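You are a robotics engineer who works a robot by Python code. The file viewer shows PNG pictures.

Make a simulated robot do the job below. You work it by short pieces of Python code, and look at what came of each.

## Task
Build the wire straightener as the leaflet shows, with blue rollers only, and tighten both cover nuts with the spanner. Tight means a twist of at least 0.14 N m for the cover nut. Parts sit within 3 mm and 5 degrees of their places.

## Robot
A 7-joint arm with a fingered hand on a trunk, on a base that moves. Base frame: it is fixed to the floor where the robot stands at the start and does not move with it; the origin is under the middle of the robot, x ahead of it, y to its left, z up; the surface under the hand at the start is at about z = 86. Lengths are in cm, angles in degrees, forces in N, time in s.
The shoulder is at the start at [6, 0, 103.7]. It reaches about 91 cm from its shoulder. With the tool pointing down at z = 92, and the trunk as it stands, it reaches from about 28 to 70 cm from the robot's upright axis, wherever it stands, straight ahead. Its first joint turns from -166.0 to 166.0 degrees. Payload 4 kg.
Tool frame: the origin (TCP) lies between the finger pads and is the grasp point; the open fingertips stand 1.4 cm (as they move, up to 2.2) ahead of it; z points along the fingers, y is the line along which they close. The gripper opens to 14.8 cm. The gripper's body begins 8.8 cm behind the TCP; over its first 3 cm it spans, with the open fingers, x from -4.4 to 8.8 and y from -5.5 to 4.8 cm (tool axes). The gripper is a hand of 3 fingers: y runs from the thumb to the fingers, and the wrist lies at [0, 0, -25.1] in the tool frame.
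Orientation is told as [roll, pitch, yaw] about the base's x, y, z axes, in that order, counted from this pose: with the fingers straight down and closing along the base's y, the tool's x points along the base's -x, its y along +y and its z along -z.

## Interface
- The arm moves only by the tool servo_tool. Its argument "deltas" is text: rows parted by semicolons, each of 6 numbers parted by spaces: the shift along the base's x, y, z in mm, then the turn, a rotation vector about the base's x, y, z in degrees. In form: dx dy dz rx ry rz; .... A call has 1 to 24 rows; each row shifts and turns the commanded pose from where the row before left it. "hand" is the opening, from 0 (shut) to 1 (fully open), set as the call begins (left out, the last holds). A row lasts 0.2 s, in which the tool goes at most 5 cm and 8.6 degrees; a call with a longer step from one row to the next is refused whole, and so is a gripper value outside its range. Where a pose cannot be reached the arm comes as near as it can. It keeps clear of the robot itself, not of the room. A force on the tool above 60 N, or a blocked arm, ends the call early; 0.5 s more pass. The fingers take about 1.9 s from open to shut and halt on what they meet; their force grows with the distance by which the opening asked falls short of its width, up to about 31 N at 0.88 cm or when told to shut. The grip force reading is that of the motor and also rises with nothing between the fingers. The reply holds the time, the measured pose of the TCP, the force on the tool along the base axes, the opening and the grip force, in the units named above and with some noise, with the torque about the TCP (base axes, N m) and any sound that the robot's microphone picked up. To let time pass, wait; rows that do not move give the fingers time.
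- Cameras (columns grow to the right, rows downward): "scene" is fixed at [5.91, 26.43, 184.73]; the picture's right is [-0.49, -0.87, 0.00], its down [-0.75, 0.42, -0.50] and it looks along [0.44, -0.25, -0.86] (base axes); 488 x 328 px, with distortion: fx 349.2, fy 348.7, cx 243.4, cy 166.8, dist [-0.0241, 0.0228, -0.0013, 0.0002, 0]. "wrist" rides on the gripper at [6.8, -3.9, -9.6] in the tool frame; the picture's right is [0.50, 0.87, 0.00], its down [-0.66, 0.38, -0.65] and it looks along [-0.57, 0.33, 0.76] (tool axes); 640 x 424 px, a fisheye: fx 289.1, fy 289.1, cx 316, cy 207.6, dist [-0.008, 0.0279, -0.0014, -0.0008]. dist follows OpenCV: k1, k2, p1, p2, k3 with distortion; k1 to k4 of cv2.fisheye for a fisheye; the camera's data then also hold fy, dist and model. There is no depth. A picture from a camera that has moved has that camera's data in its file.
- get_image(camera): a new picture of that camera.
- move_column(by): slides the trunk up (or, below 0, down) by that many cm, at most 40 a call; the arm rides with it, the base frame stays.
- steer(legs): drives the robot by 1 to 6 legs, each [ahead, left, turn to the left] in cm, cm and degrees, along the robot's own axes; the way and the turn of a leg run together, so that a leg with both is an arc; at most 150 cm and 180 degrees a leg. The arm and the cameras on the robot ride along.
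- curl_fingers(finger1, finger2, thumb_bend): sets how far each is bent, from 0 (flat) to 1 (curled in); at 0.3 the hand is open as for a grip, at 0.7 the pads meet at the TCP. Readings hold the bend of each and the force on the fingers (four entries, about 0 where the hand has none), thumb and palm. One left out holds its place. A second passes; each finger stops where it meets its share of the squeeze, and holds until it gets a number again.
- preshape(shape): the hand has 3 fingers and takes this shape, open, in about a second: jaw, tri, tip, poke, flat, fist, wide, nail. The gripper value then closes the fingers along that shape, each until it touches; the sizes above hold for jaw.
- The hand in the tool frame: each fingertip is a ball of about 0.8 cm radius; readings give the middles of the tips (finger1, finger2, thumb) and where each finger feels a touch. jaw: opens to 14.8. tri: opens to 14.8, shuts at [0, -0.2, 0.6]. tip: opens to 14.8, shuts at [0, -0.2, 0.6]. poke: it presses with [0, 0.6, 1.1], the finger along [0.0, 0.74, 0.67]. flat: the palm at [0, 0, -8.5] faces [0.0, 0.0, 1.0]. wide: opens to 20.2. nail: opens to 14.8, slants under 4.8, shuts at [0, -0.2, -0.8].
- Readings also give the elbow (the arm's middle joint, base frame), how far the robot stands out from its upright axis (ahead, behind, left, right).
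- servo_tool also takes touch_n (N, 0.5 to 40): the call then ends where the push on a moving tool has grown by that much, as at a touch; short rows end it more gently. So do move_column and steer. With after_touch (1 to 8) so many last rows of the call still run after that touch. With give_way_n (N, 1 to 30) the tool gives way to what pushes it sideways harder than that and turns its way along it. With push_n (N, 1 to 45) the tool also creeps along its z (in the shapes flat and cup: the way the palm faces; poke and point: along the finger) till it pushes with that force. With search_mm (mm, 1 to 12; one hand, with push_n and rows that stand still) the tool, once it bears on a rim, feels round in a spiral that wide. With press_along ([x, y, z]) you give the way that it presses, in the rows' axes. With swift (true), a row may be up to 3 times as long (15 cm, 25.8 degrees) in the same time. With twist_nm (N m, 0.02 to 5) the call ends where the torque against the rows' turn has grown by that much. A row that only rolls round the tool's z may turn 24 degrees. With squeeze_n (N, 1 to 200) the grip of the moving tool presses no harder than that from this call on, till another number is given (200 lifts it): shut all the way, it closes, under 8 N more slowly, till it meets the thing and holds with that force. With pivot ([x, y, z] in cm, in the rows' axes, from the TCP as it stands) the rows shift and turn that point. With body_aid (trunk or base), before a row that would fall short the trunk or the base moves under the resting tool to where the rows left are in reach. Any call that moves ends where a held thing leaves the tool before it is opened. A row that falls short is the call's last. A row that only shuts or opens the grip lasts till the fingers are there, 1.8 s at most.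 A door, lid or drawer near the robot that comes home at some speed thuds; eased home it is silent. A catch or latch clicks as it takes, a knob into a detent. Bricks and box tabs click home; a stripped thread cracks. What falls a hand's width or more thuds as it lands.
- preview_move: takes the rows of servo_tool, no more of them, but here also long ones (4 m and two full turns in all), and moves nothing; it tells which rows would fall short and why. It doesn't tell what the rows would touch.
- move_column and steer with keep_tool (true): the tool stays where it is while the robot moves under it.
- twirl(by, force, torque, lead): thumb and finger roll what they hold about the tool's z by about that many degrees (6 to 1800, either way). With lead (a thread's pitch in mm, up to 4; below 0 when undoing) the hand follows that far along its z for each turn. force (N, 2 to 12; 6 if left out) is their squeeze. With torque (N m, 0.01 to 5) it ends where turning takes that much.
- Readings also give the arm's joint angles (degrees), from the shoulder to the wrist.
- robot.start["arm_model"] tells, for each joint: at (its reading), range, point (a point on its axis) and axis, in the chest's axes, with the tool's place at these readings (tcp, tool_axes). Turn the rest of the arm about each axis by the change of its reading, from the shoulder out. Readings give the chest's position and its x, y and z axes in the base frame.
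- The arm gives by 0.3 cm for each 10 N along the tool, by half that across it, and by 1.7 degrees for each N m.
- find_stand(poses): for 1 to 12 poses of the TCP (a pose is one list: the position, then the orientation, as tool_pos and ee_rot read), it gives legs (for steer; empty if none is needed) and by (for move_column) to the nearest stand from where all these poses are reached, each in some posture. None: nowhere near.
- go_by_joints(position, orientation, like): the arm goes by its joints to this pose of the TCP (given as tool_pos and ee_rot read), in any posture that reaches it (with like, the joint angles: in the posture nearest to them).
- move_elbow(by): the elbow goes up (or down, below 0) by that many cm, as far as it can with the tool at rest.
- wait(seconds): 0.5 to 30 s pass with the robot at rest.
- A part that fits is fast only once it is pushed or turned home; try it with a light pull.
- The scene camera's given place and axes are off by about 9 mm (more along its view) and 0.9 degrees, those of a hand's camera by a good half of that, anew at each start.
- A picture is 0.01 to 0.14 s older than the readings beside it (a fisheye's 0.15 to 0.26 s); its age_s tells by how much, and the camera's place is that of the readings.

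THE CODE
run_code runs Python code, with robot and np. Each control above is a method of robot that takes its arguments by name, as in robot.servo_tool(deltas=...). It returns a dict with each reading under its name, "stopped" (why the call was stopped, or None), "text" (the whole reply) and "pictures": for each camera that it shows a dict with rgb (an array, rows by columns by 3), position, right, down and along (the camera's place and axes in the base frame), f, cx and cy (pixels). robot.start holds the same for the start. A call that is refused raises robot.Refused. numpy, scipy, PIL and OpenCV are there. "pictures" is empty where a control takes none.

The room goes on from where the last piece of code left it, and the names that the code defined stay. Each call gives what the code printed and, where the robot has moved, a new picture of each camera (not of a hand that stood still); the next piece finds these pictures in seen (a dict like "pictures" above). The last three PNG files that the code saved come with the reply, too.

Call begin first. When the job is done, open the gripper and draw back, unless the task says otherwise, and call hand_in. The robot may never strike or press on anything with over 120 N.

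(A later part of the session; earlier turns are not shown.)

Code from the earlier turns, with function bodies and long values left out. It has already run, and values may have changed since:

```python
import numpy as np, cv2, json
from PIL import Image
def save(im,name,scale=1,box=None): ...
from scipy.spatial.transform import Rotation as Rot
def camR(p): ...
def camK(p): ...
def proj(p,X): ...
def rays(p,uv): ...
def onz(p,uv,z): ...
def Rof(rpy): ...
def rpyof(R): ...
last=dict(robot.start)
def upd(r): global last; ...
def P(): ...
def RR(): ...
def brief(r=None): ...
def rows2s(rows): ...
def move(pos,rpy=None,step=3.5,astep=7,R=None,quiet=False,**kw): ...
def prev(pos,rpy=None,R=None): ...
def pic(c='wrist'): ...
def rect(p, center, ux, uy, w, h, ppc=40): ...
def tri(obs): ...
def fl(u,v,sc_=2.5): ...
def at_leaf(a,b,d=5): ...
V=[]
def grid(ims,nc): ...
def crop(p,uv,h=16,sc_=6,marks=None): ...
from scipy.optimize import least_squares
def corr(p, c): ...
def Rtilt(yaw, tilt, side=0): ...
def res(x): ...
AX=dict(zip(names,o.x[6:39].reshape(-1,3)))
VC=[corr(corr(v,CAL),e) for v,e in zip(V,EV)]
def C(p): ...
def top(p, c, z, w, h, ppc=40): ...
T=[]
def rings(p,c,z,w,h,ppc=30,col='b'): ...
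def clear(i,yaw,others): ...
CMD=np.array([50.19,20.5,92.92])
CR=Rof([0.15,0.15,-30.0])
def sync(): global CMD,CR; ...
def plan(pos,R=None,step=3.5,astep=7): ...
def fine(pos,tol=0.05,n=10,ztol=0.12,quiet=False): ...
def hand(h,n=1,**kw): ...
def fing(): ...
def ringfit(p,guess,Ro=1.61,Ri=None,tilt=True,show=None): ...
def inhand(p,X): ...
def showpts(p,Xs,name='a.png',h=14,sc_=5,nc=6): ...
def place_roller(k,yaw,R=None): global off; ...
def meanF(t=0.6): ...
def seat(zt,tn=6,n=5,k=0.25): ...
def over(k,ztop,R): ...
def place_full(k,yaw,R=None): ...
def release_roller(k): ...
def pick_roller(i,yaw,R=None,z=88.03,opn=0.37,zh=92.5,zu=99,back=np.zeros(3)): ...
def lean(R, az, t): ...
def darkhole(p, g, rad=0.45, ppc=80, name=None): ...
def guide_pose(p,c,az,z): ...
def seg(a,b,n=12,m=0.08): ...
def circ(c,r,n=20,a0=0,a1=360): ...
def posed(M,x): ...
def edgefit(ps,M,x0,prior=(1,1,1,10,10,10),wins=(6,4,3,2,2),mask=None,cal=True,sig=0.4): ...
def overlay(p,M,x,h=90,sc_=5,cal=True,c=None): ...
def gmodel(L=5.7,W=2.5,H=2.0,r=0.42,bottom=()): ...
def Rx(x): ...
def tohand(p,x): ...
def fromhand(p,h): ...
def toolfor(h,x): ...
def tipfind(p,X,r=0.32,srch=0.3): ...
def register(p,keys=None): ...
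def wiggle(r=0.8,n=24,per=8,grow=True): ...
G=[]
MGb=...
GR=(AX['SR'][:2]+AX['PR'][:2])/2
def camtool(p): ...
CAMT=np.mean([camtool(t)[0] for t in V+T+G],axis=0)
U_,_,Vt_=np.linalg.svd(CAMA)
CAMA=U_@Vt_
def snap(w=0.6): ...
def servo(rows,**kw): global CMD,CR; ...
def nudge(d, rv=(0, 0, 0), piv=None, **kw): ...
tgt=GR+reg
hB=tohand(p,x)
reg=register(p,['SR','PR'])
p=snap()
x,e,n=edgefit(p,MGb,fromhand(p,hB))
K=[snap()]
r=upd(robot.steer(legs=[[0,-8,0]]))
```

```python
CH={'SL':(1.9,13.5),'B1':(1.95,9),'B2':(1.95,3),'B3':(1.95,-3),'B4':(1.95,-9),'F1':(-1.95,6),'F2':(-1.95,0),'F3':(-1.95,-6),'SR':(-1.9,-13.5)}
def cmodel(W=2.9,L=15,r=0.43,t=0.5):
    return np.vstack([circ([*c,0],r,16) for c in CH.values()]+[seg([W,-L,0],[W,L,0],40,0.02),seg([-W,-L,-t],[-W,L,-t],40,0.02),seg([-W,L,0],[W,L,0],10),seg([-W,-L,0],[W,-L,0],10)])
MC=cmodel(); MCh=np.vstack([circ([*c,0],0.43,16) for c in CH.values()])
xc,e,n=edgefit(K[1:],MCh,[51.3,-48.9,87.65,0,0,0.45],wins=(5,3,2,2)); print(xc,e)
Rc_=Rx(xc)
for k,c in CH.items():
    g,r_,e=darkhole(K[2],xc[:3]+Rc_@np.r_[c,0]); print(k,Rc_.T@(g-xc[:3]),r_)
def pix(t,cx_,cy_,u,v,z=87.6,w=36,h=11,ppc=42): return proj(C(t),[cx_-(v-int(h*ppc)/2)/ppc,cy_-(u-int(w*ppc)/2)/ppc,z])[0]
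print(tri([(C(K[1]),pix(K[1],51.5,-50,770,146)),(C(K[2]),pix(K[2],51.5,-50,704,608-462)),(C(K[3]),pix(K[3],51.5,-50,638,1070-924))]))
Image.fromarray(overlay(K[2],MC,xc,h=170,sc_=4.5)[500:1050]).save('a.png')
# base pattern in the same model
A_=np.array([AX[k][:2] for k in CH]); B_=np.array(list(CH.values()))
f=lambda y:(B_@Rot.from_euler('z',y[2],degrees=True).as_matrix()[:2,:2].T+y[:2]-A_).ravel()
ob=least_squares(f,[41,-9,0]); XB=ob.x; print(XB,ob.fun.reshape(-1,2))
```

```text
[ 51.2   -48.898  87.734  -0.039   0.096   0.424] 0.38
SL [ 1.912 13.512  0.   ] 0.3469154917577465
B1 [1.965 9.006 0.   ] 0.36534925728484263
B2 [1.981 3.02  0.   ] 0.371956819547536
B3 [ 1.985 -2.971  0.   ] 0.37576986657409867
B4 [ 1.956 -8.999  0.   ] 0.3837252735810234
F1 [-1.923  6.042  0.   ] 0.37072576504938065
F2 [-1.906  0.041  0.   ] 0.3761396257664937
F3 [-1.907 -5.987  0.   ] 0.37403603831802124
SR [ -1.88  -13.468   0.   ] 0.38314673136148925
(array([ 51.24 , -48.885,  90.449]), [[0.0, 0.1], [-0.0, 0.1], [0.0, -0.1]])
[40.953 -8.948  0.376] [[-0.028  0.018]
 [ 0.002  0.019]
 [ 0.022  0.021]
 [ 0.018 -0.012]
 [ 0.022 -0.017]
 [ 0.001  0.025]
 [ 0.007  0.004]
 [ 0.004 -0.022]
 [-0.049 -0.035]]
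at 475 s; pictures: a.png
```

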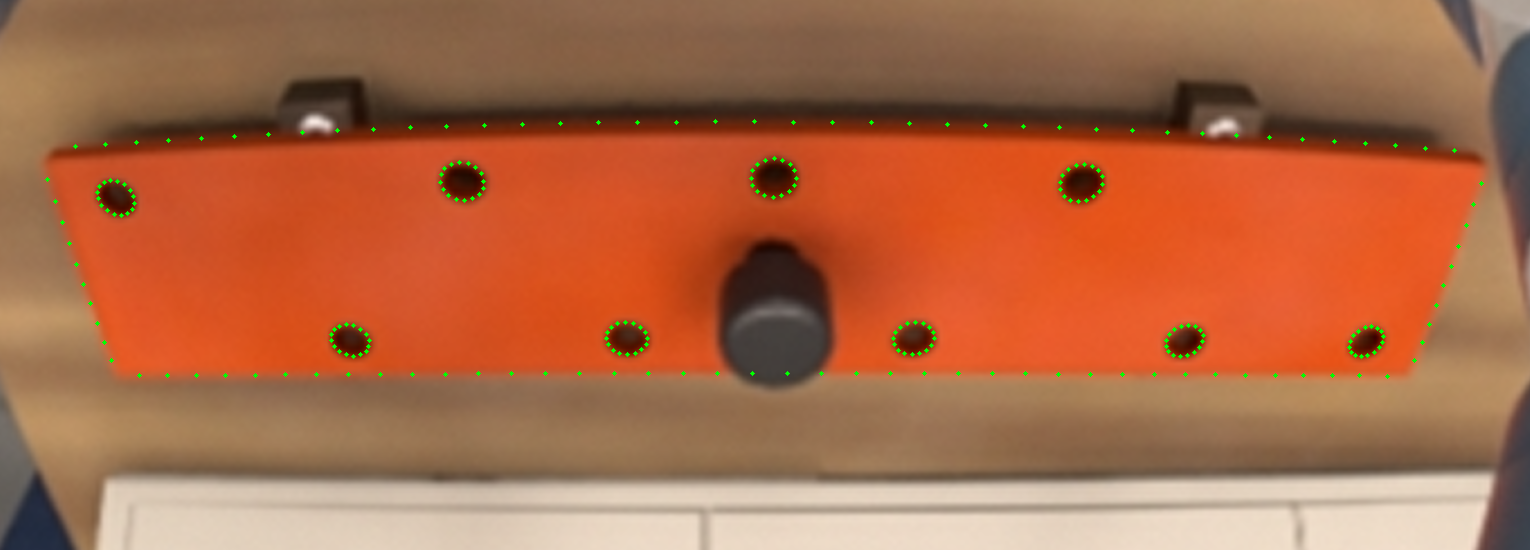

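```python
move([48,-49,99],[0,0,-30],hand=0.26,quiet=True)
move([51.22,-48.9,94],[0,0,-29.6]); fing()
p=snap(); x,e,n=edgefit(p,MCh,xc,prior=(1,1,0.1,0.2,0.2,2),wins=(5,3,2)); print(x,e,n,'tool',p['tool_pos'],CMD)
assert np.linalg.norm(x[:3]-xc[:3])<0.5
d=x[:2]-p['tool_pos'][:2]
nudge([d[0],d[1],-1.5])
move([CMD[0],CMD[1],90.05],step=0.5,touch_n=4)
hand(0,squeeze_n=18); hand(0,4); brief(); fing()
p=snap(); x,e,n=edgefit(p,MC,xc,wins=(5,3,2)); print(x,e,n); hC=tohand(p,x); print(hC[0])
save(p['rgb'],'a.png',2.5)
```

```text
t 476.7 pos [51.23, -48.61, 93.96] rot [0.2, 0.1, -29.6] F [0.7, -0.1, 0.2] T [0.01, -0.01, -0.02] gap 4.1 gf 0.1 stop None {}
gap 4.1 tips [[2.09, 1.15, 0.5], [-1.96, 1.17, 0.45], [0.03, -2.88, 0.53]] ff [0.0, 0.1, 0.0, 0.0, 0.0, 0.1] bend [0.62, 0.62, 0.58]
[ 51.223 -48.879  87.756  -0.098   0.128   0.306] 0.2 108 tool [ 51.191 -48.793  93.985] [ 51.221 -48.871  93.996]
t 479.4 pos [51.27, -48.8, 89.89] rot [0.0, -0.1, -29.7] F [0.5, -0.2, 0.3] T [0.0, 0.04, -0.03] gap 3.82 gf 0.1 stop None {}
t 481.8 pos [51.19, -48.92, 89.86] rot [-0.1, -0.2, -29.7] F [-0.4, -1.2, -0.1] T [-0.01, -0.01, -0.01] gap 1.6 gf 17.7 stop None {}
gap 1.6 tips [[1.44, 0.83, 0.52], [-1.27, 0.8, 0.54], [0.01, -1.61, 0.52]] ff [15.6, 15.6, 0.1, 0.0, 18.0, 0.1] bend [0.66, 0.67, 0.66]
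[ 51.212 -48.928  87.824  -0.174   0.041   0.448] 0.28 193
[0.091 0.022 2.147]
at 482 s; pictures: scene, wrist, a.png
```

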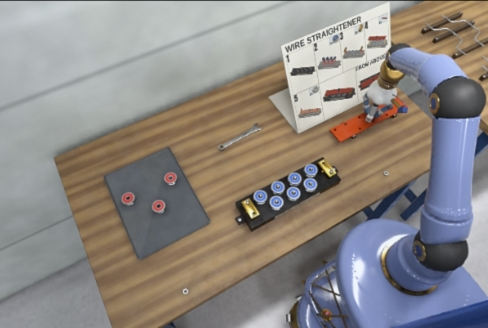

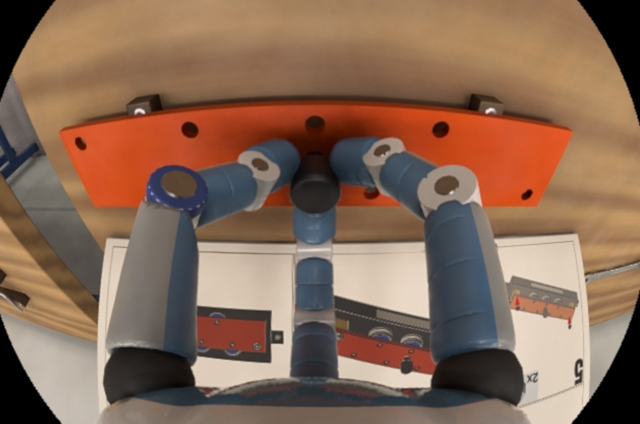

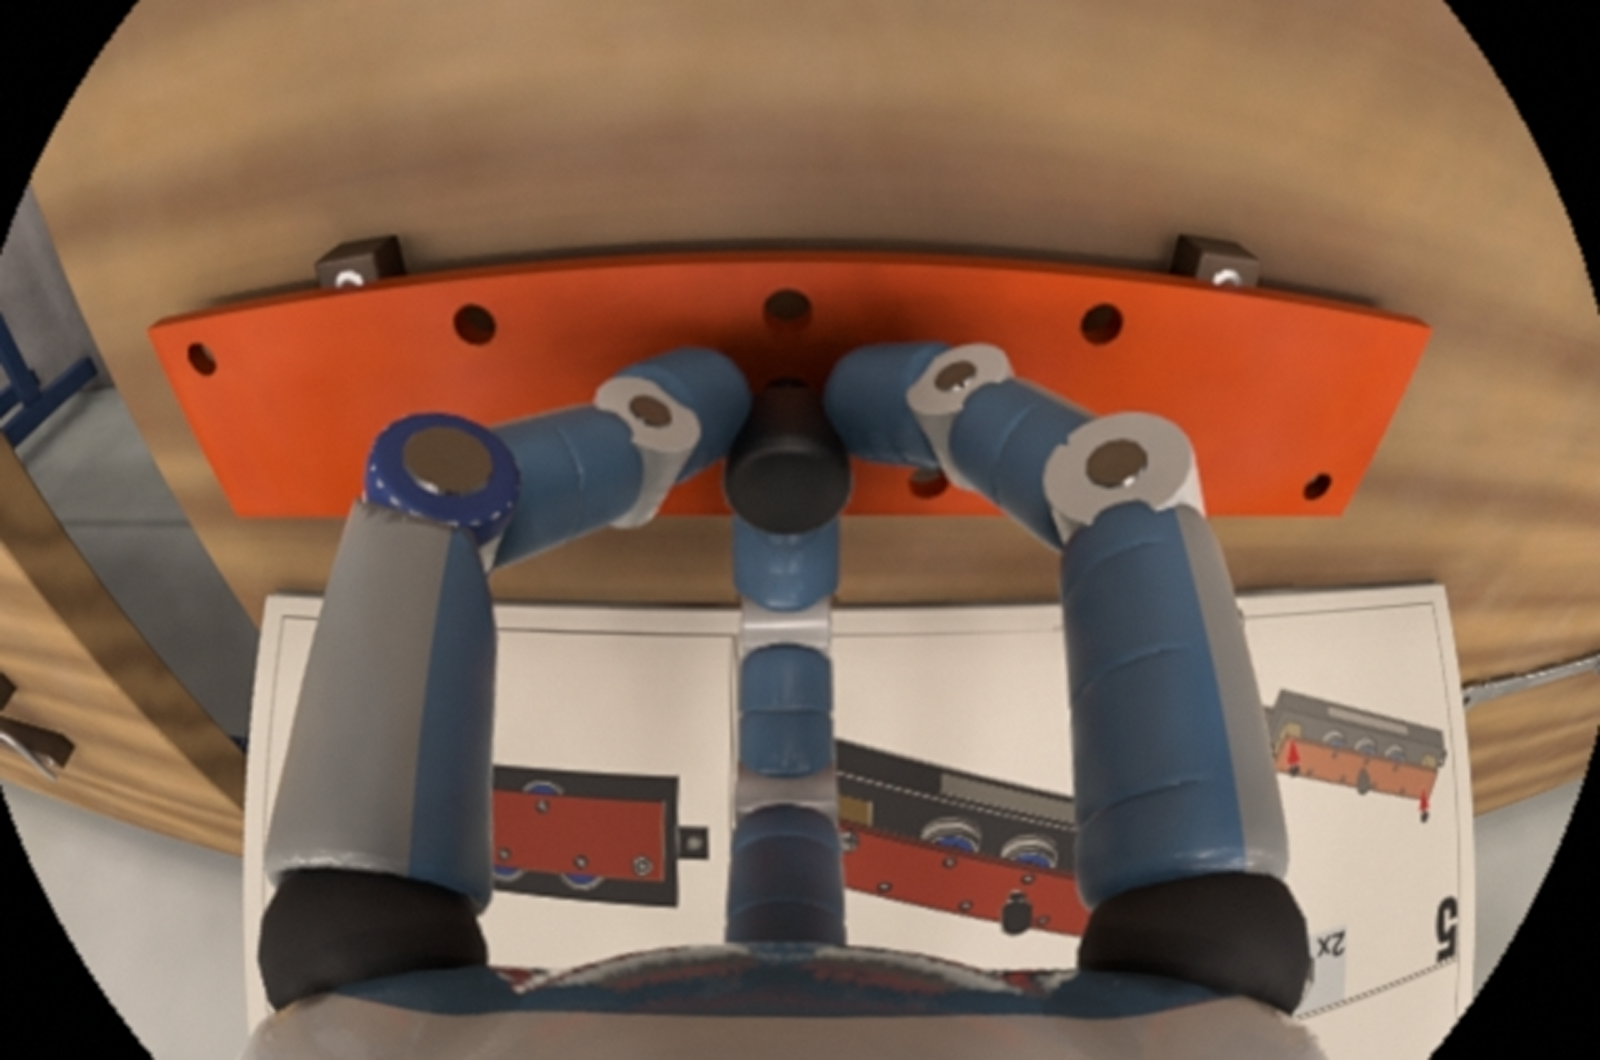

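```python
vis=['SL','F1','F2','F3','SR']
MCv=np.vstack([circ([*CH[k],0],0.41,20) for k in vis]+[seg([2.9,-15,0],[2.9,-9.5,0],10),seg([2.9,9.5,0],[2.9,15,0],10),seg([2.9,1.5,0],[2.9,4.5,0],6),seg([2.9,-3.5,0],[2.9,-1.5,0],5),seg([-2.9,-15,-0.5],[-2.9,15,-0.5],40,0.02),seg([-2.9,15,0],[2.9,15,0],10),seg([-2.9,-15,0],[2.9,-15,0],10)])
pC0=p
print(edgefit(p,MCv,x,wins=(3,2,2)))
move(CMD+[0,0,2.0],step=0.3); fing()
p=snap(); x,e,n=edgefit(p,MCv,fromhand(p,hC),wins=(8,5,3,2)); print(x,e,n); hC=tohand(p,x); print(hC[0])
move([49,-48.9,101],step=1.2)
p=snap(); x,e,n=edgefit(p,MCv,fromhand(p,hC),wins=(8,5,3,2)); print(x,e,n); hC=tohand(p,x); print(hC[0])
Image.fromarray(overlay(p,MCv,x,h=290,sc_=2.7)[450:1100]).save('a.png')
```

```text
(array([ 51.203, -48.925,  87.828,  -0.183,   0.013,   0.429]), 0.21, 186)
t 484.2 pos [51.3, -48.91, 91.98] rot [0.0, -0.1, -29.7] F [0.5, 0.5, -8.1] T [-0.04, -0.05, 0.01] gap 1.56 gf 17.9 stop None {}
gap 1.56 tips [[1.5, 0.81, 0.63], [-1.27, 0.8, 0.54], [0.01, -1.61, 0.52]] ff [15.4, 14.4, 0.1, 0.0, 16.1, 0.0] bend [0.65, 0.67, 0.66]
[ 51.234 -48.841  89.841  -0.406  -0.813   1.327] 0.21 185
[0.082 0.019 2.193]
t 486.7 pos [49.06, -48.93, 101.0] rot [0.0, -0.2, -29.7] F [0.8, -0.6, -7.7] T [0.0, -0.01, -0.02] gap 1.55 gf 18.1 stop None {}
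[ 49.046 -48.684  98.876  -0.666  -0.76    1.466] 0.23 185
[0.077 0.026 2.211]
at 487 s; pictures: scene, wrist, a.png
```

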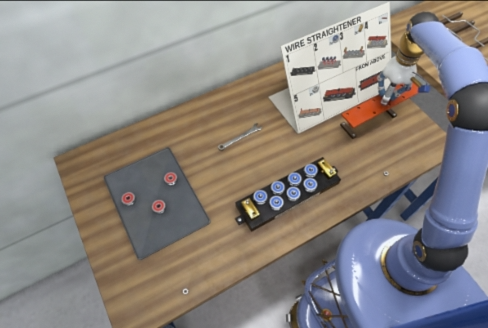

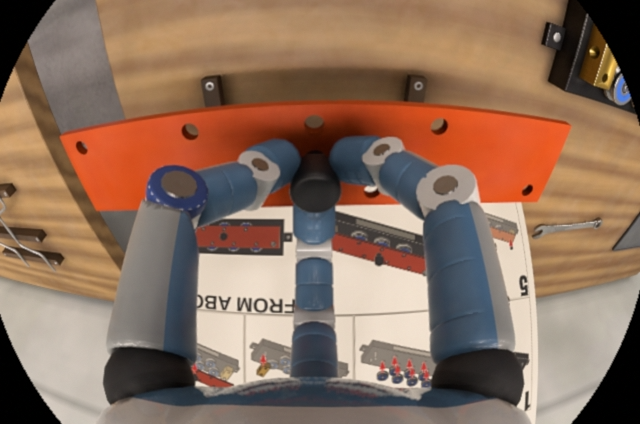

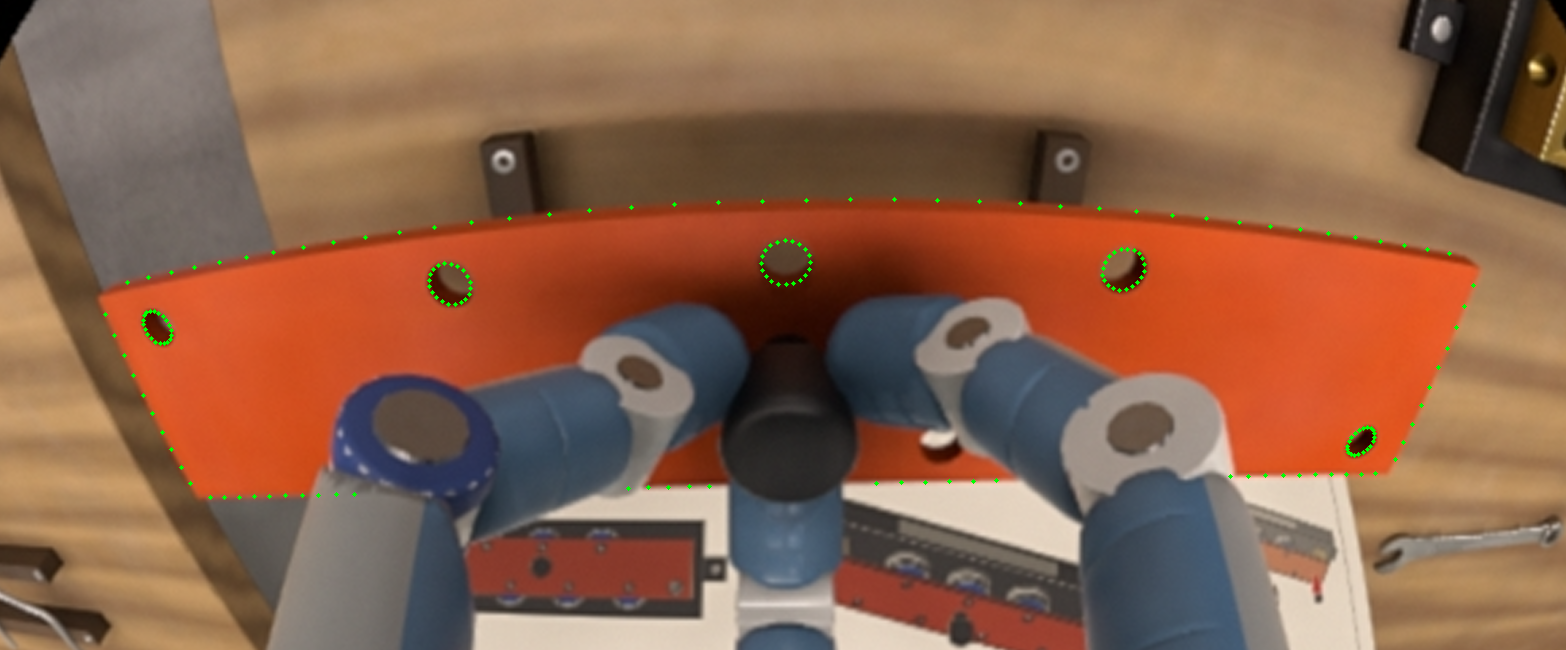

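```python
move([44,-40,101],step=1.0,quiet=True)
move([XB[0],XB[1],101],step=1.2); fing()
p=snap(1.0); x,e,n=edgefit(p,MCv,fromhand(p,hC),wins=(8,5,3,2)); print(x,e,n); hC=tohand(p,x); print(hC[0])
reg=register(p); showpts(p,AX,'b.png')
save(p['rgb'],'a.png',2.5)
```

```text
t 497.0 pos [41.18, -8.9, 100.91] rot [0.0, -0.2, -29.7] F [0.6, -0.3, -8.3] T [0.0, -0.01, -0.04] gap 1.58 gf 18.2 stop None {}
gap 1.58 tips [[1.37, 0.81, 0.63], [-1.32, 0.75, 0.62], [-0.02, -1.55, 0.61]] ff [17.2, 14.9, 0.0, 0.1, 16.8, 0.1] bend [0.66, 0.66, 0.66]
[41.173 -8.835 98.71  -0.41  -0.87   1.468] 0.21 187
[0.064 0.048 2.243]
   B1 [0.3  0.26] 5 23.0
   B2 [-0.1   0.04] 0 21.4
   B3 [-0.3   0.24] 0 21.4
   B4 [-0.16 -0.2 ] 34 23.1
   F1 [-0.3  -0.14] 22 20.6
   F2 [-0.3  0.1] 29 19.8
   F3 [-0.3  0.3] 35 20.7
   SL [ 0.1 -0.3] 1 24.4
   SR [0. 0.] 58 23.3
   PL [0.06 0.12] 9 25.0
   PR [ 0.28 -0.06] 1 26.2
at 498 s; pictures: scene, wrist, b.png, a.png
```

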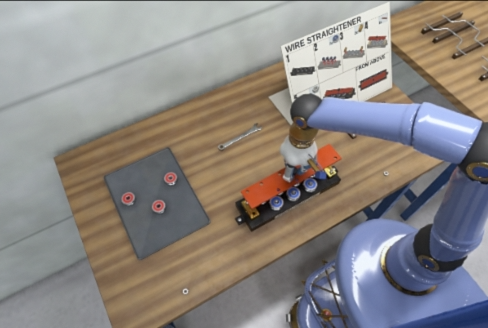

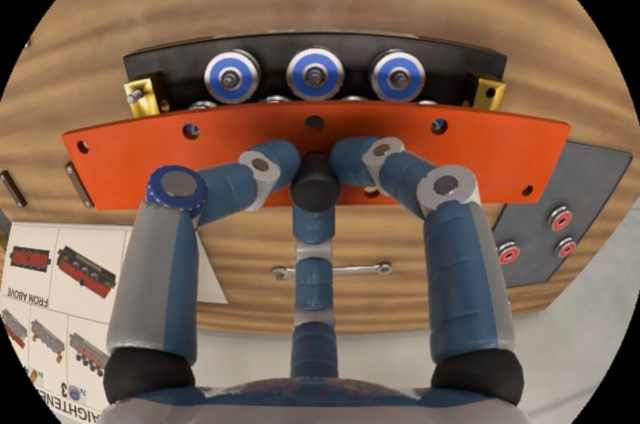

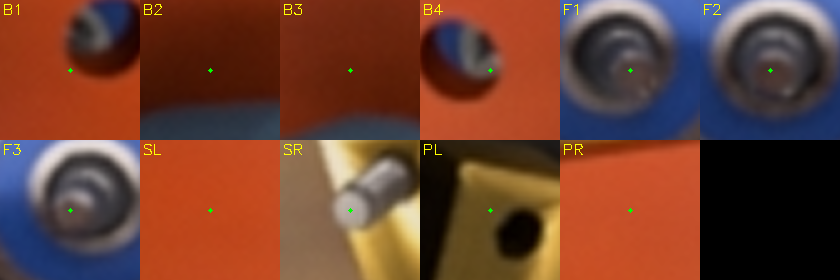

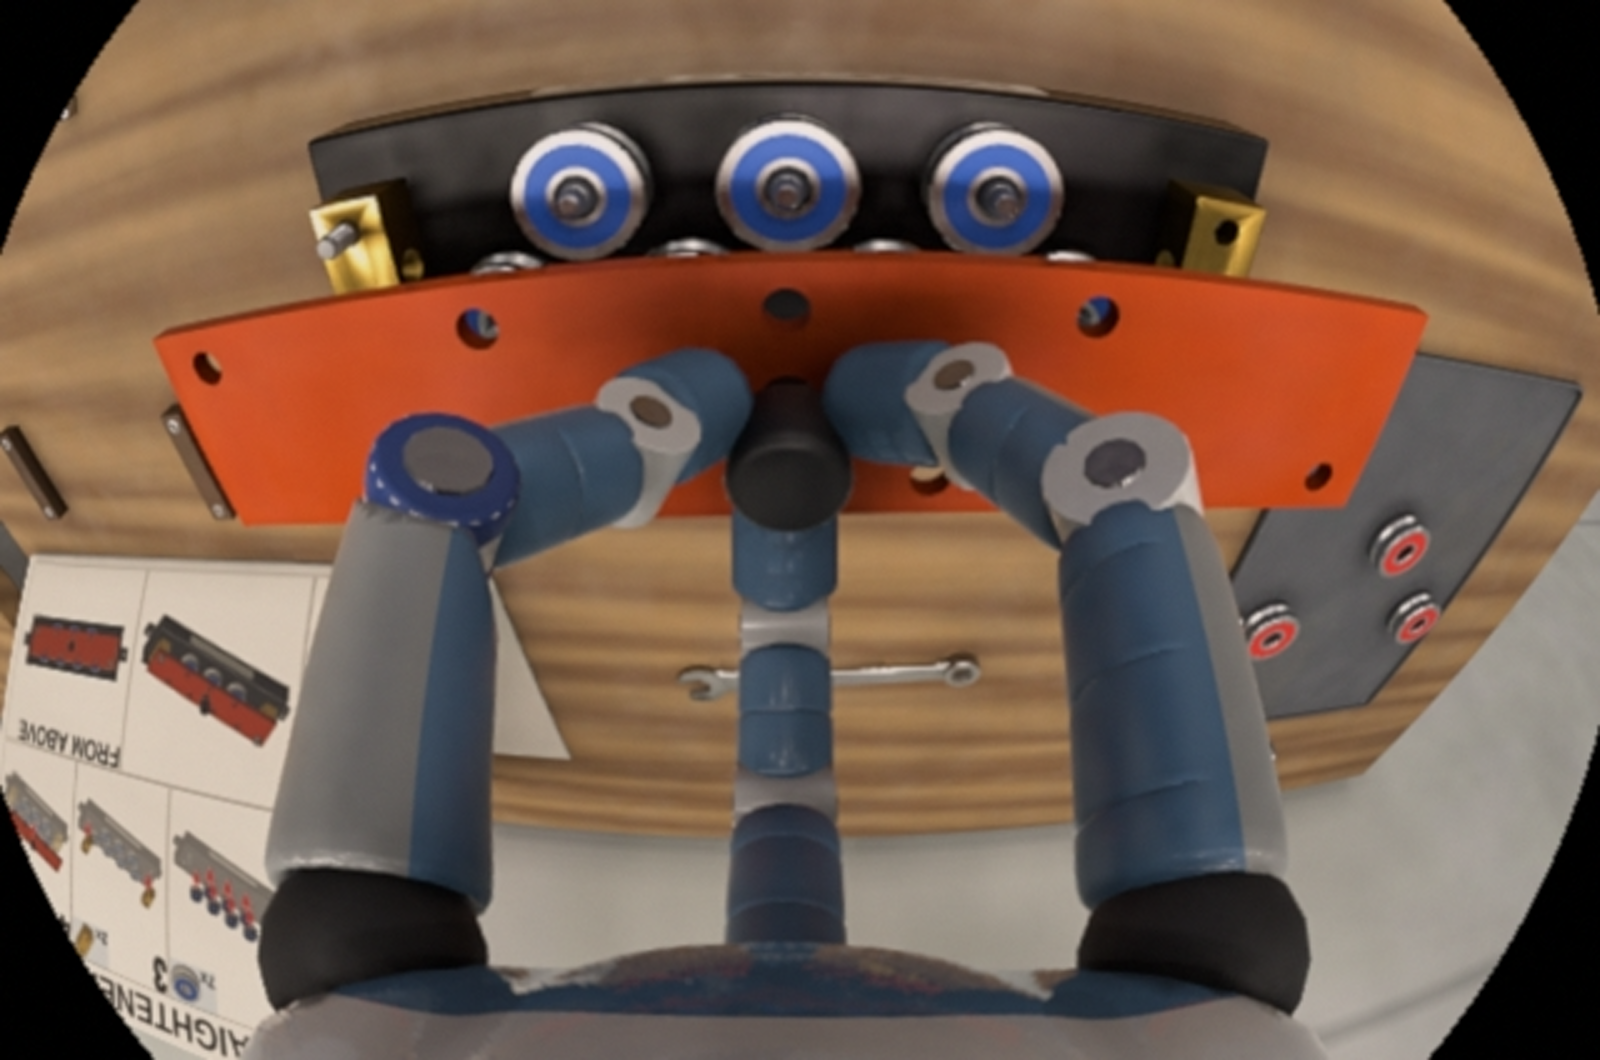

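```python
def bmodel(W,L): return np.vstack([seg([W,-L,0],[W,L,0],40,0.02),seg([-W,-L,0],[-W,L,0],40,0.02),seg([-W,L,0],[W,L,0],14),seg([-W,-L,0],[W,-L,0],14)])
vs=[VC[i] for i in (0,4,5,6,7,11,12)]
for W in (4.6,4.65,4.7):
    for L in (15.9,16.0):
        print(W,L,edgefit(vs,bmodel(W,L),[XB[0],XB[1],88.9,0,0,XB[2]],cal=False,wins=(4,3,2)))
RG={}
for k in ('F1','F2','F3'):
    g=ringfit(p,[AX[k][0],AX[k][1],90.62],tilt=False)[0]; q=C(p); d=g-q['position']; g2=q['position']+d*(90.62-q['position'][2])/d[2]; RG[k]=g2; print(k,g,g2,g2-AX[k])
```

```text
4.6 15.9 (array([40.974, -9.018, 88.991,  0.102, -1.042,  0.581]), 0.7, 523)
4.6 16.0 (array([40.922, -8.495, 89.354, -0.001,  1.045,  0.336]), 0.54, 480)
4.65 15.9 (array([40.886, -8.978, 89.047, -0.311, -1.604,  0.306]), 0.58, 536)
4.65 16.0 (array([40.948, -8.567, 89.199, -0.182,  1.422,  0.321]), 0.36, 491)
4.7 15.9 (array([40.93 , -8.953, 88.926, -0.287, -0.235,  0.317]), 0.39, 535)
4.7 16.0 (array([40.921, -9.071, 88.927, -0.21 , -0.648,  0.327]), 0.39, 527)
F1 [39.145 -2.805 90.302] [39.06  -2.898 90.62 ] [ 0.098  0.088 -1.036]
F2 [39.184 -8.896 90.349] [39.111 -8.895 90.62 ] [ 0.115  0.07  -1.062]
F3 [ 39.218 -15.056  90.339] [ 39.141 -14.97   90.62 ] [ 0.104 -0.031 -1.068]
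at 498 s; pictures: none, as the robot has not moved
```

```python
def tocmd(x,xt):
    rv=Rot.from_matrix(Rx(np.array(xt,float))@Rx(x).T).as_rotvec(degrees=True)
    return nudge(np.array(xt[:3])-x[:3],rv=rv,piv=x[:3])
MB=np.vstack([circ([*(Rot.from_euler('z',-XB[2],degrees=True).apply(RG[k]-np.r_[XB[:2],0]))],1.61,16,110,250) for k in RG]+[seg([-4.72,-15.5,88.95],[-4.72,15.5,88.95],30)])
MB[:,2]-=90.62
xb0=np.r_[XB[:2],90.62,0,0,XB[2]]
print(edgefit(p,MB,xb0,prior=(1,1,0.1,0.1,0.1,1),wins=(3,2,2)))
tocmd(x,[XB[0],XB[1],96.3,0,0,XB[2]])
p=snap(1.0); x,e,n=edgefit(p,MCv,fromhand(p,hC),wins=(5,3,2)); print(x,e,n,XB); hC=tohand(p,x); print(hC[0])
xb=edgefit(p,MB,xb0,prior=(1,1,0.1,0.1,0.1,1),wins=(3,2,2)); print(xb)
reg=register(p,['SR']); showpts(p,{k:AX[k] for k in ('F1','F2','F3','SR')},'b.png',h=12,sc_=10,nc=4)
Image.fromarray(overlay(p,MB,xb[0],h=250,sc_=3)[450:1100]).save('a.png')
```

```text
(array([40.934, -8.951, 90.66 , -0.011,  0.149,  0.385]), 0.23, 78)
[40.931 -8.873 96.355  0.023  0.296  0.486] 0.22 185 [40.953 -8.948  0.376]
[0.054 0.055 2.248]
(array([40.887, -8.981, 90.653, -0.003,  0.146,  0.193]), 0.23, 78)
   SR [-0.12  0.  ] 59 21.6
at 500 s; pictures: scene, wrist, b.png, a.png
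```

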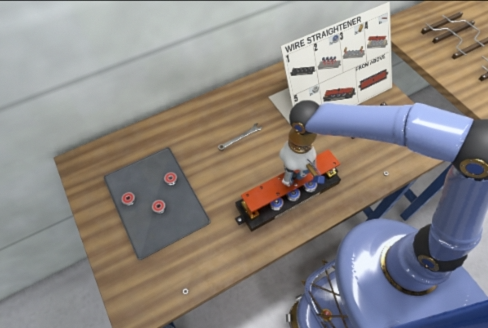

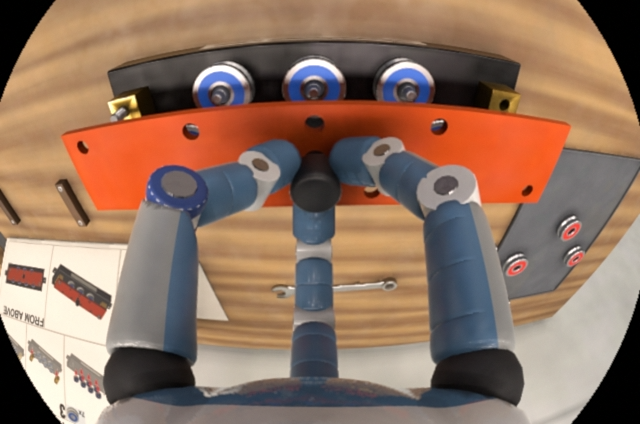

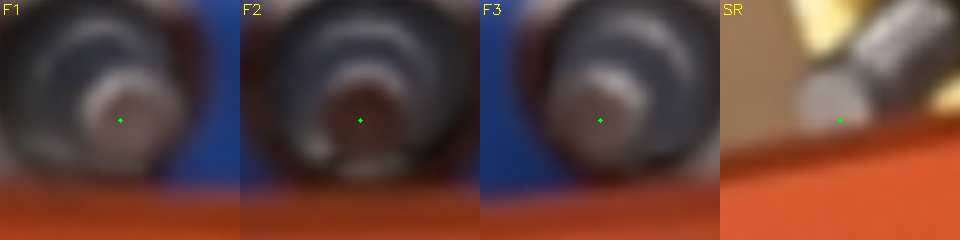

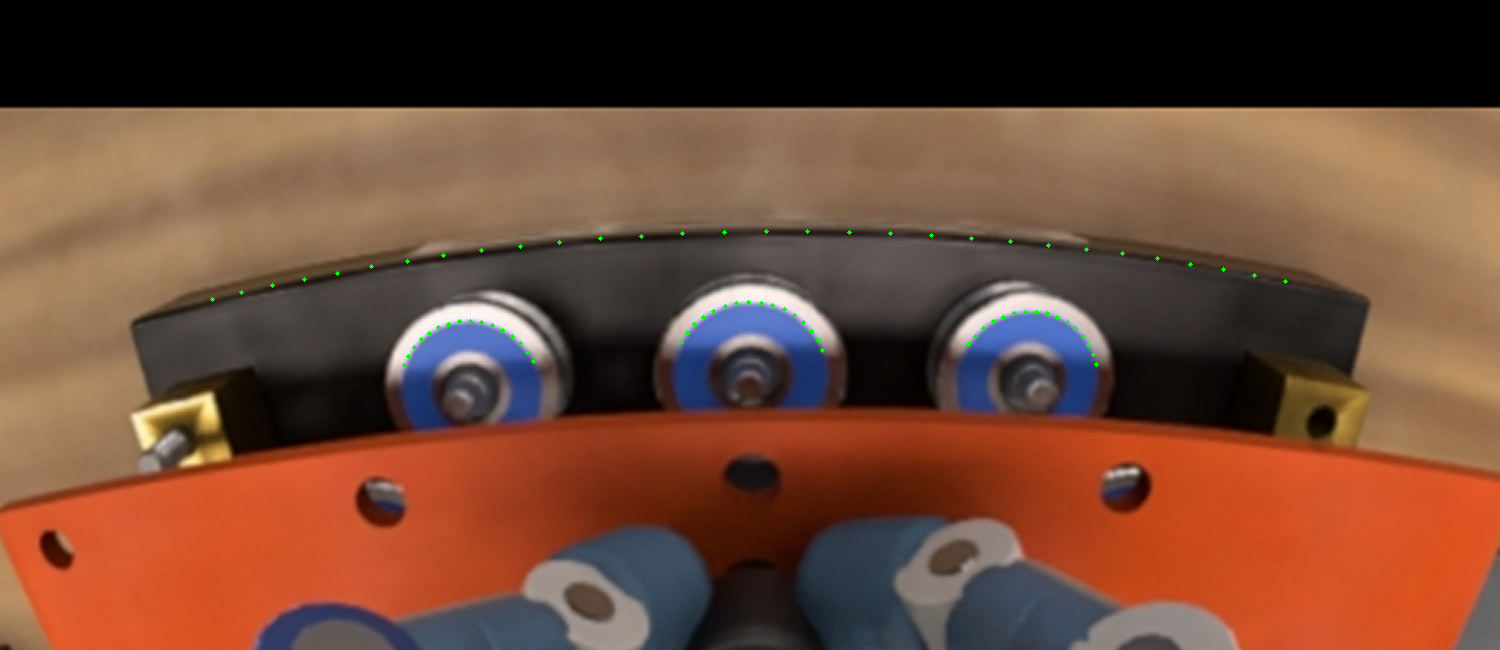

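```python
REFB=np.array([40.934,-8.951,0.385])-XB+[0,-0.03,0]
def cover_meas(show=True):
    global hC,p
    p=snap(1.0); x,e,n=edgefit(p,MCv,fromhand(p,hC),wins=(5,3,2)); hC=tohand(p,x)
    xb=edgefit(p,MB,xb0,prior=(1,1,0.1,0.1,0.1,1),wins=(3,2,2))[0]
    b=np.r_[xb[:2],xb[5]]-REFB
    print('cover',x,e,'base',b,xb[2],'delta',b-np.r_[x[:2],x[5]],'F',p['F'])
    if show: Image.fromarray(np.vstack([overlay(p,MB,xb,h=290,sc_=2.7,c=(316,190))[300:950],overlay(p,MCv,x,h=290,sc_=2.7,c=(316,190))[450:950]])).save('a.png')
    return x,b
tocmd(x,[40.91,-8.95,93.5,0,0,0.16])
x,b=cover_meas()
```

```text
cover [40.76  -8.979 93.547 -0.13   0.338  0.34 ] 0.22 base [40.91  -8.829  0.28 ] 90.73443904188436 delta [ 0.15   0.151 -0.06 ] F [-0.9  0.5 -8.8]
at 502 s; pictures: scene, wrist, a.png
```

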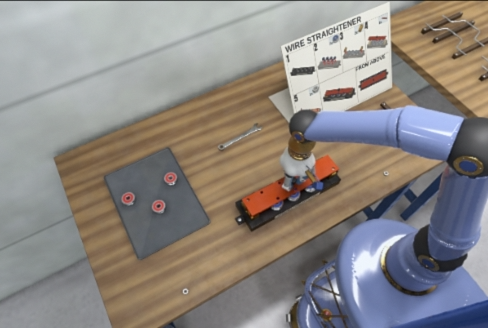

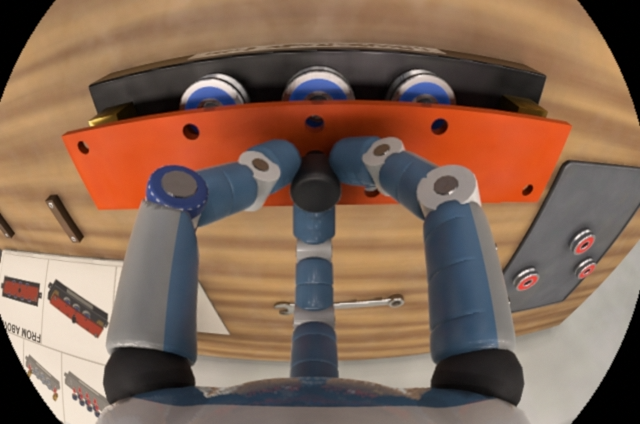

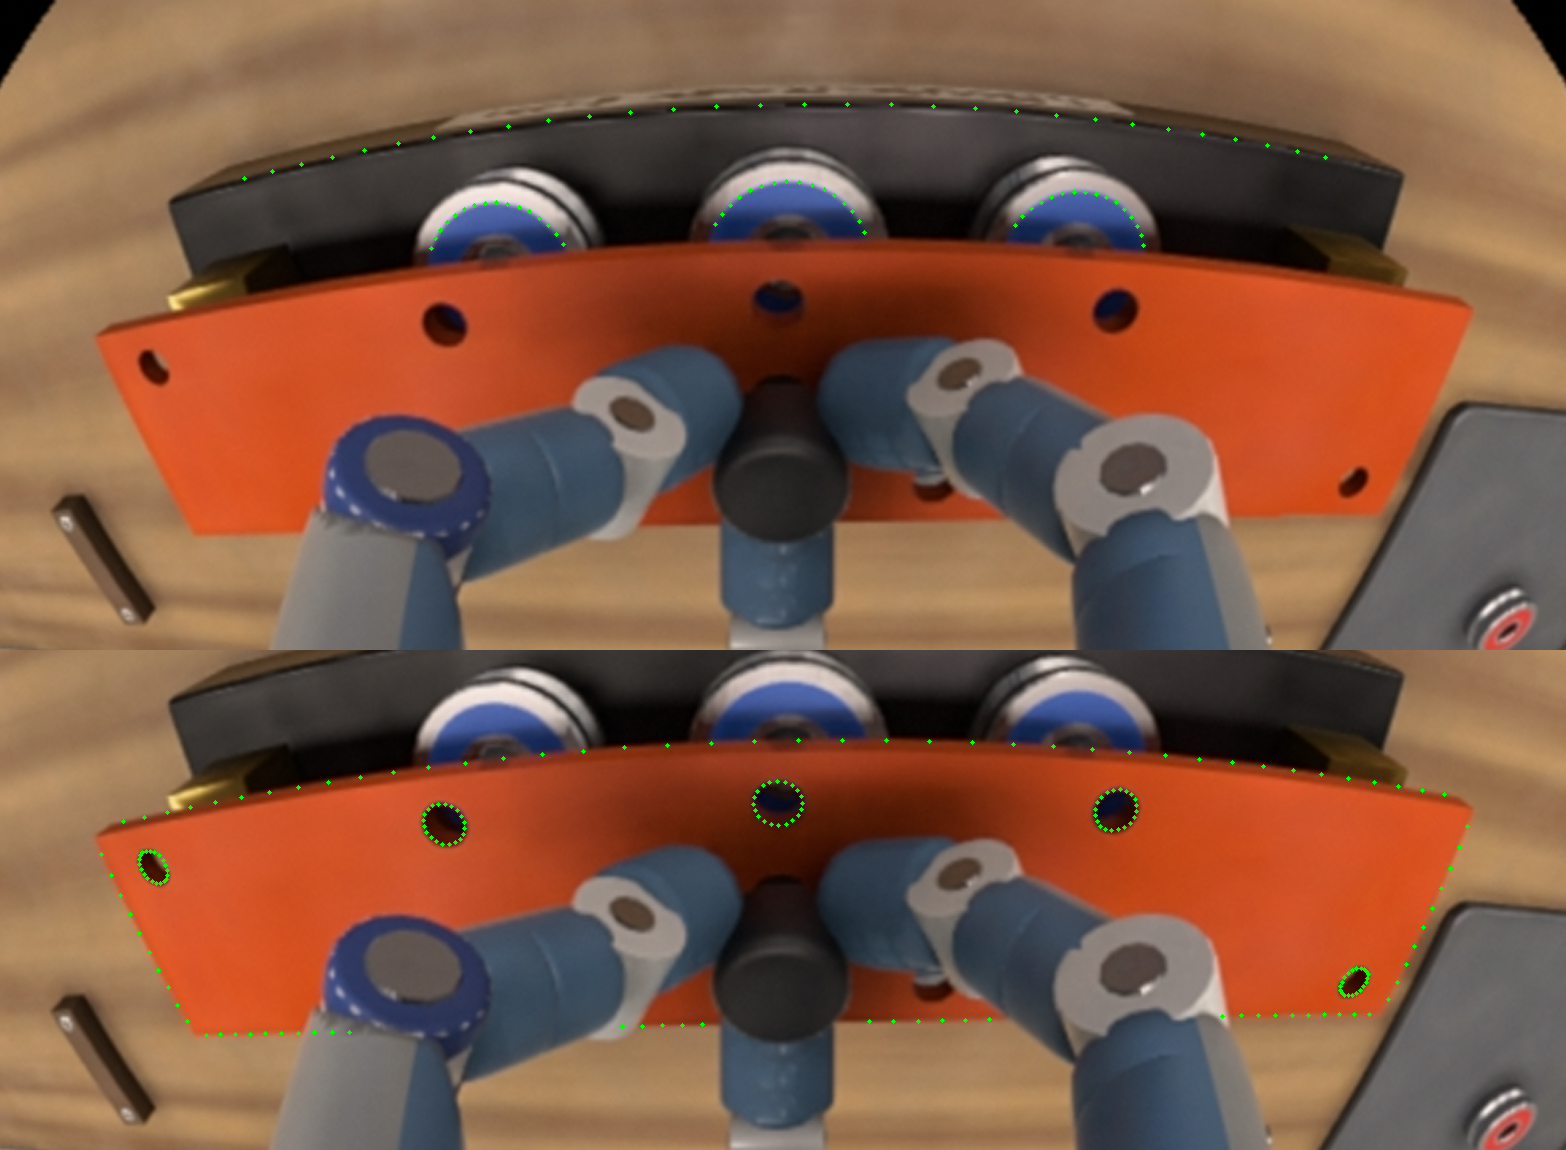

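```python
nudge([0.13,0.13,-0.1],rv=(0.1,-0.15,-0.05),piv=x[:3])
x,b=cover_meas(False)
d=b-np.r_[x[:2],x[5]]
if np.abs(d[:2]).max()>0.04 or abs(d[2])>0.12:
    nudge([d[0]*0.8,d[1]*0.8,0],rv=(0,0,d[2]*0.8),piv=x[:3]); x,b=cover_meas(False)
```

```text
cover [40.845 -8.894 93.379  0.166  0.099  0.619] 0.23 base [40.869 -8.925  0.234] 90.6847020468311 delta [ 0.024 -0.032 -0.386] F [ 0.2 -0.3 -8.4]
cover [40.845 -8.891 93.38   0.183  0.091  0.62 ] 0.23 base [40.865 -8.927  0.241] 90.69256036905831 delta [ 0.02  -0.035 -0.378] F [-0.6  0.1 -7.7]
at 505 s; pictures: scene, wrist
```

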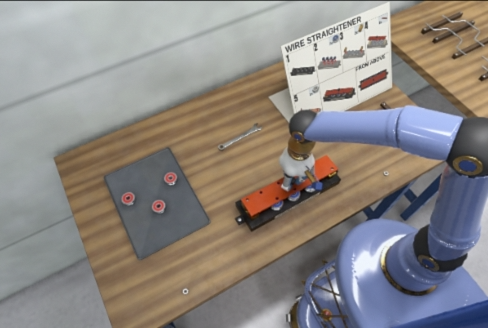

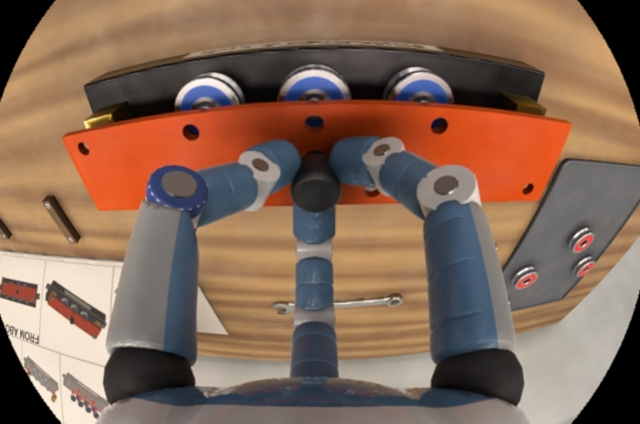

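```python
for i in range(4):
    d=b-np.r_[x[:2],x[5]]
    if np.abs(d[:2]).max()<0.05 and abs(d[2])<0.13: break
    nudge([d[0]*0.6,d[1]*0.6,0],rv=(0,0,d[2]*0.6),piv=x[:3]); brief(); x,b=cover_meas(False)
```

```text
t 505.3 pos [41.08, -9.15, 95.49] rot [0.3, 0.6, -31.6] F [-0.5, -0.7, -8.3] T [-0.02, -0.05, 0.01] gap 1.55 gf 18.2 stop None {}
cover [40.996 -8.925 93.267  0.258  0.107  0.141] 0.23 base [40.932 -8.85   0.271] 90.66135741287346 delta [-0.063  0.076  0.13 ] F [ 0.2  0.7 -8.1]
t 506.7 pos [41.1, -9.12, 95.52] rot [0.3, 0.5, -31.6] F [0.4, 1.0, -8.4] T [0.0, -0.02, -0.02] gap 1.55 gf 17.6 stop None {}
cover [41.025 -8.908 93.298  0.259  0.138  0.171] 0.23 base [40.932 -8.852  0.256] 90.6548158535552 delta [-0.093  0.056  0.084] F [-0.3  0.9 -8.1]
t 508.1 pos [41.0, -9.04, 95.42] rot [0.3, 0.5, -31.6] F [-0.1, -0.1, -8.4] T [-0.02, -0.02, 0.0] gap 1.55 gf 18.2 stop None {}
cover [40.912 -8.96  93.233  0.173  0.019  0.221] 0.25 base [40.889 -8.98   0.196] 90.66753768546688 delta [-0.023 -0.019 -0.025] F [-0.6 -0.1 -8.4]
at 509 s; pictures: scene, wrist
```

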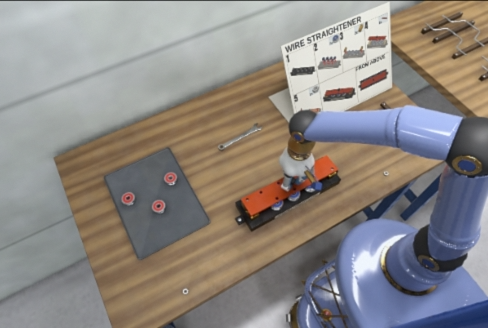

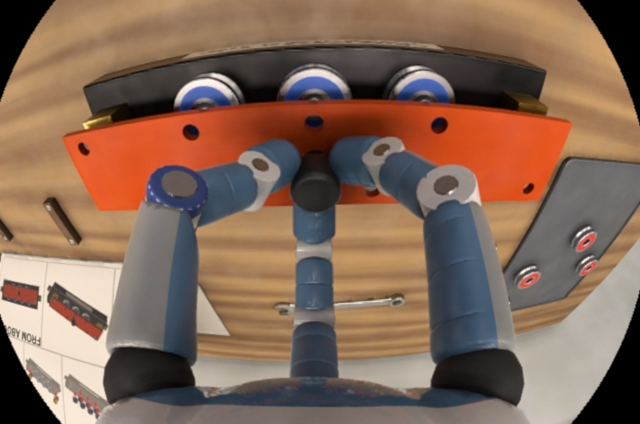

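```python
r=servo([[0,0,-1,0,0,0]]*7,touch_n=3); brief(); print(meanF())
x,b=cover_meas(True)
```

```text
t 511.0 pos [40.96, -8.92, 94.76] rot [0.3, 0.4, -31.4] F [0.3, 0.7, -8.2] T [-0.02, 0.0, 0.02] gap 1.55 gf 17.9 stop None {}
(array([-0.18,  0.04, -7.63]), array([-0.01, -0.05, -0.02]))
cover [40.836 -8.91  92.701  0.164 -0.035  0.161] 0.41 base [40.899 -8.924  0.054] 90.78709101267343 delta [ 0.063 -0.014 -0.107] F [-0.3  0.2 -8.1]
at 513 s; pictures: scene, wrist, a.png
```

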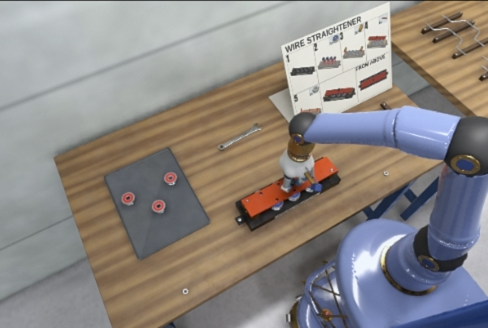

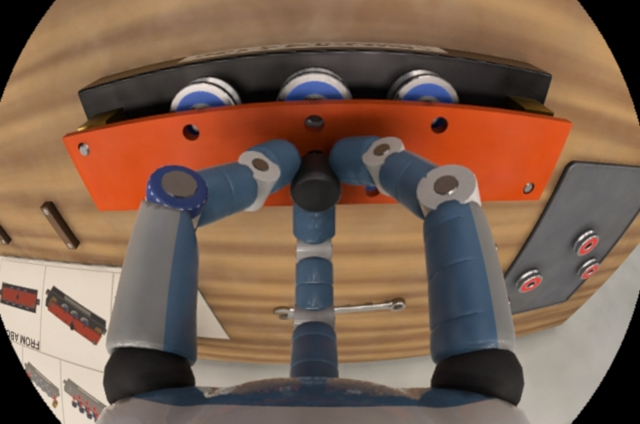

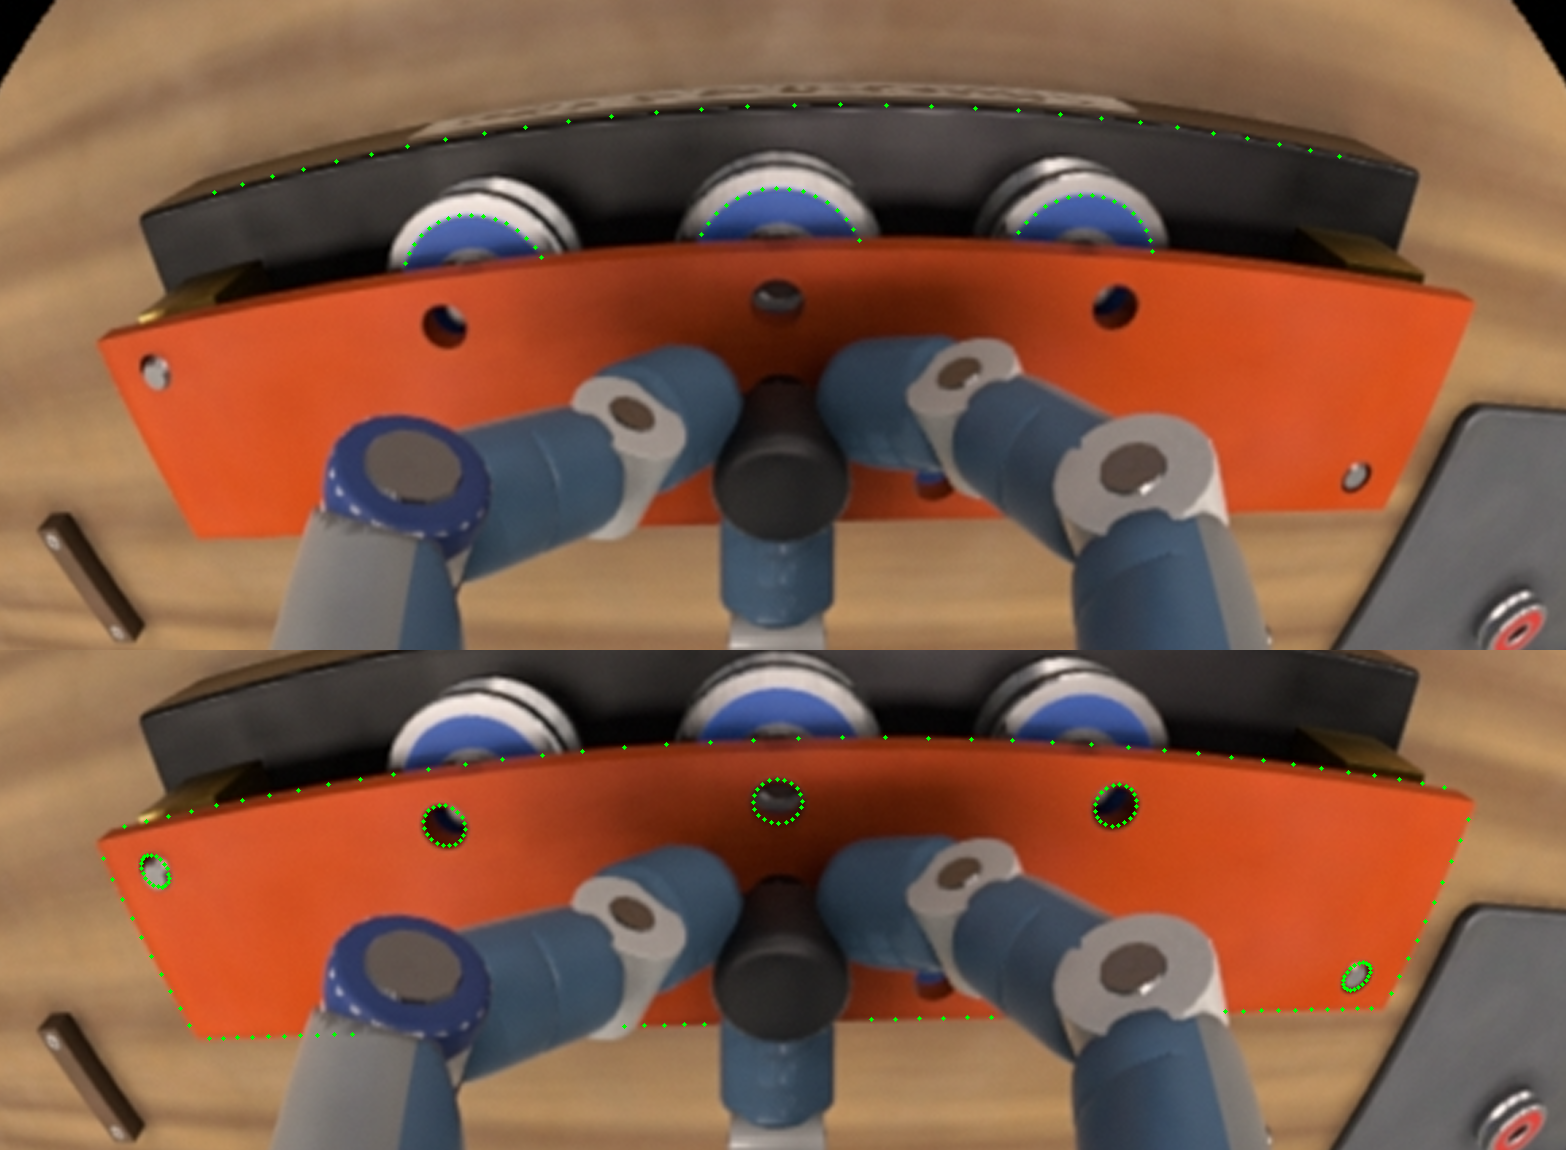

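```python
r=servo([[0.3,0,0,0,0,0]]+[[0,0,-1,0,0,0]]*16,touch_n=6); brief(); print(meanF())
x,b=cover_meas(True)
```

```text
t 516.0 pos [40.97, -8.87, 94.0] rot [0.3, 0.4, -31.5] F [-0.8, 1.1, -6.5] T [0.0, 0.03, -0.01] gap 1.57 gf 18.0 stop stopped in row 14: the force on the tool changed by as much as was asked; the commanded pose now lies on the row's line, as far along as the tool got {}
(array([ 0.66,  0.43, -6.02]), array([ 0.01,  0.03, -0.01]))
cover [40.927 -8.989 91.648  0.112 -0.299  0.335] 0.42 base [40.939 -8.928  0.15 ] 90.64056484003609 delta [ 0.012  0.061 -0.184] F [ 1.7  1.  -5.6]
at 518 s; pictures: scene, wrist, a.png
```

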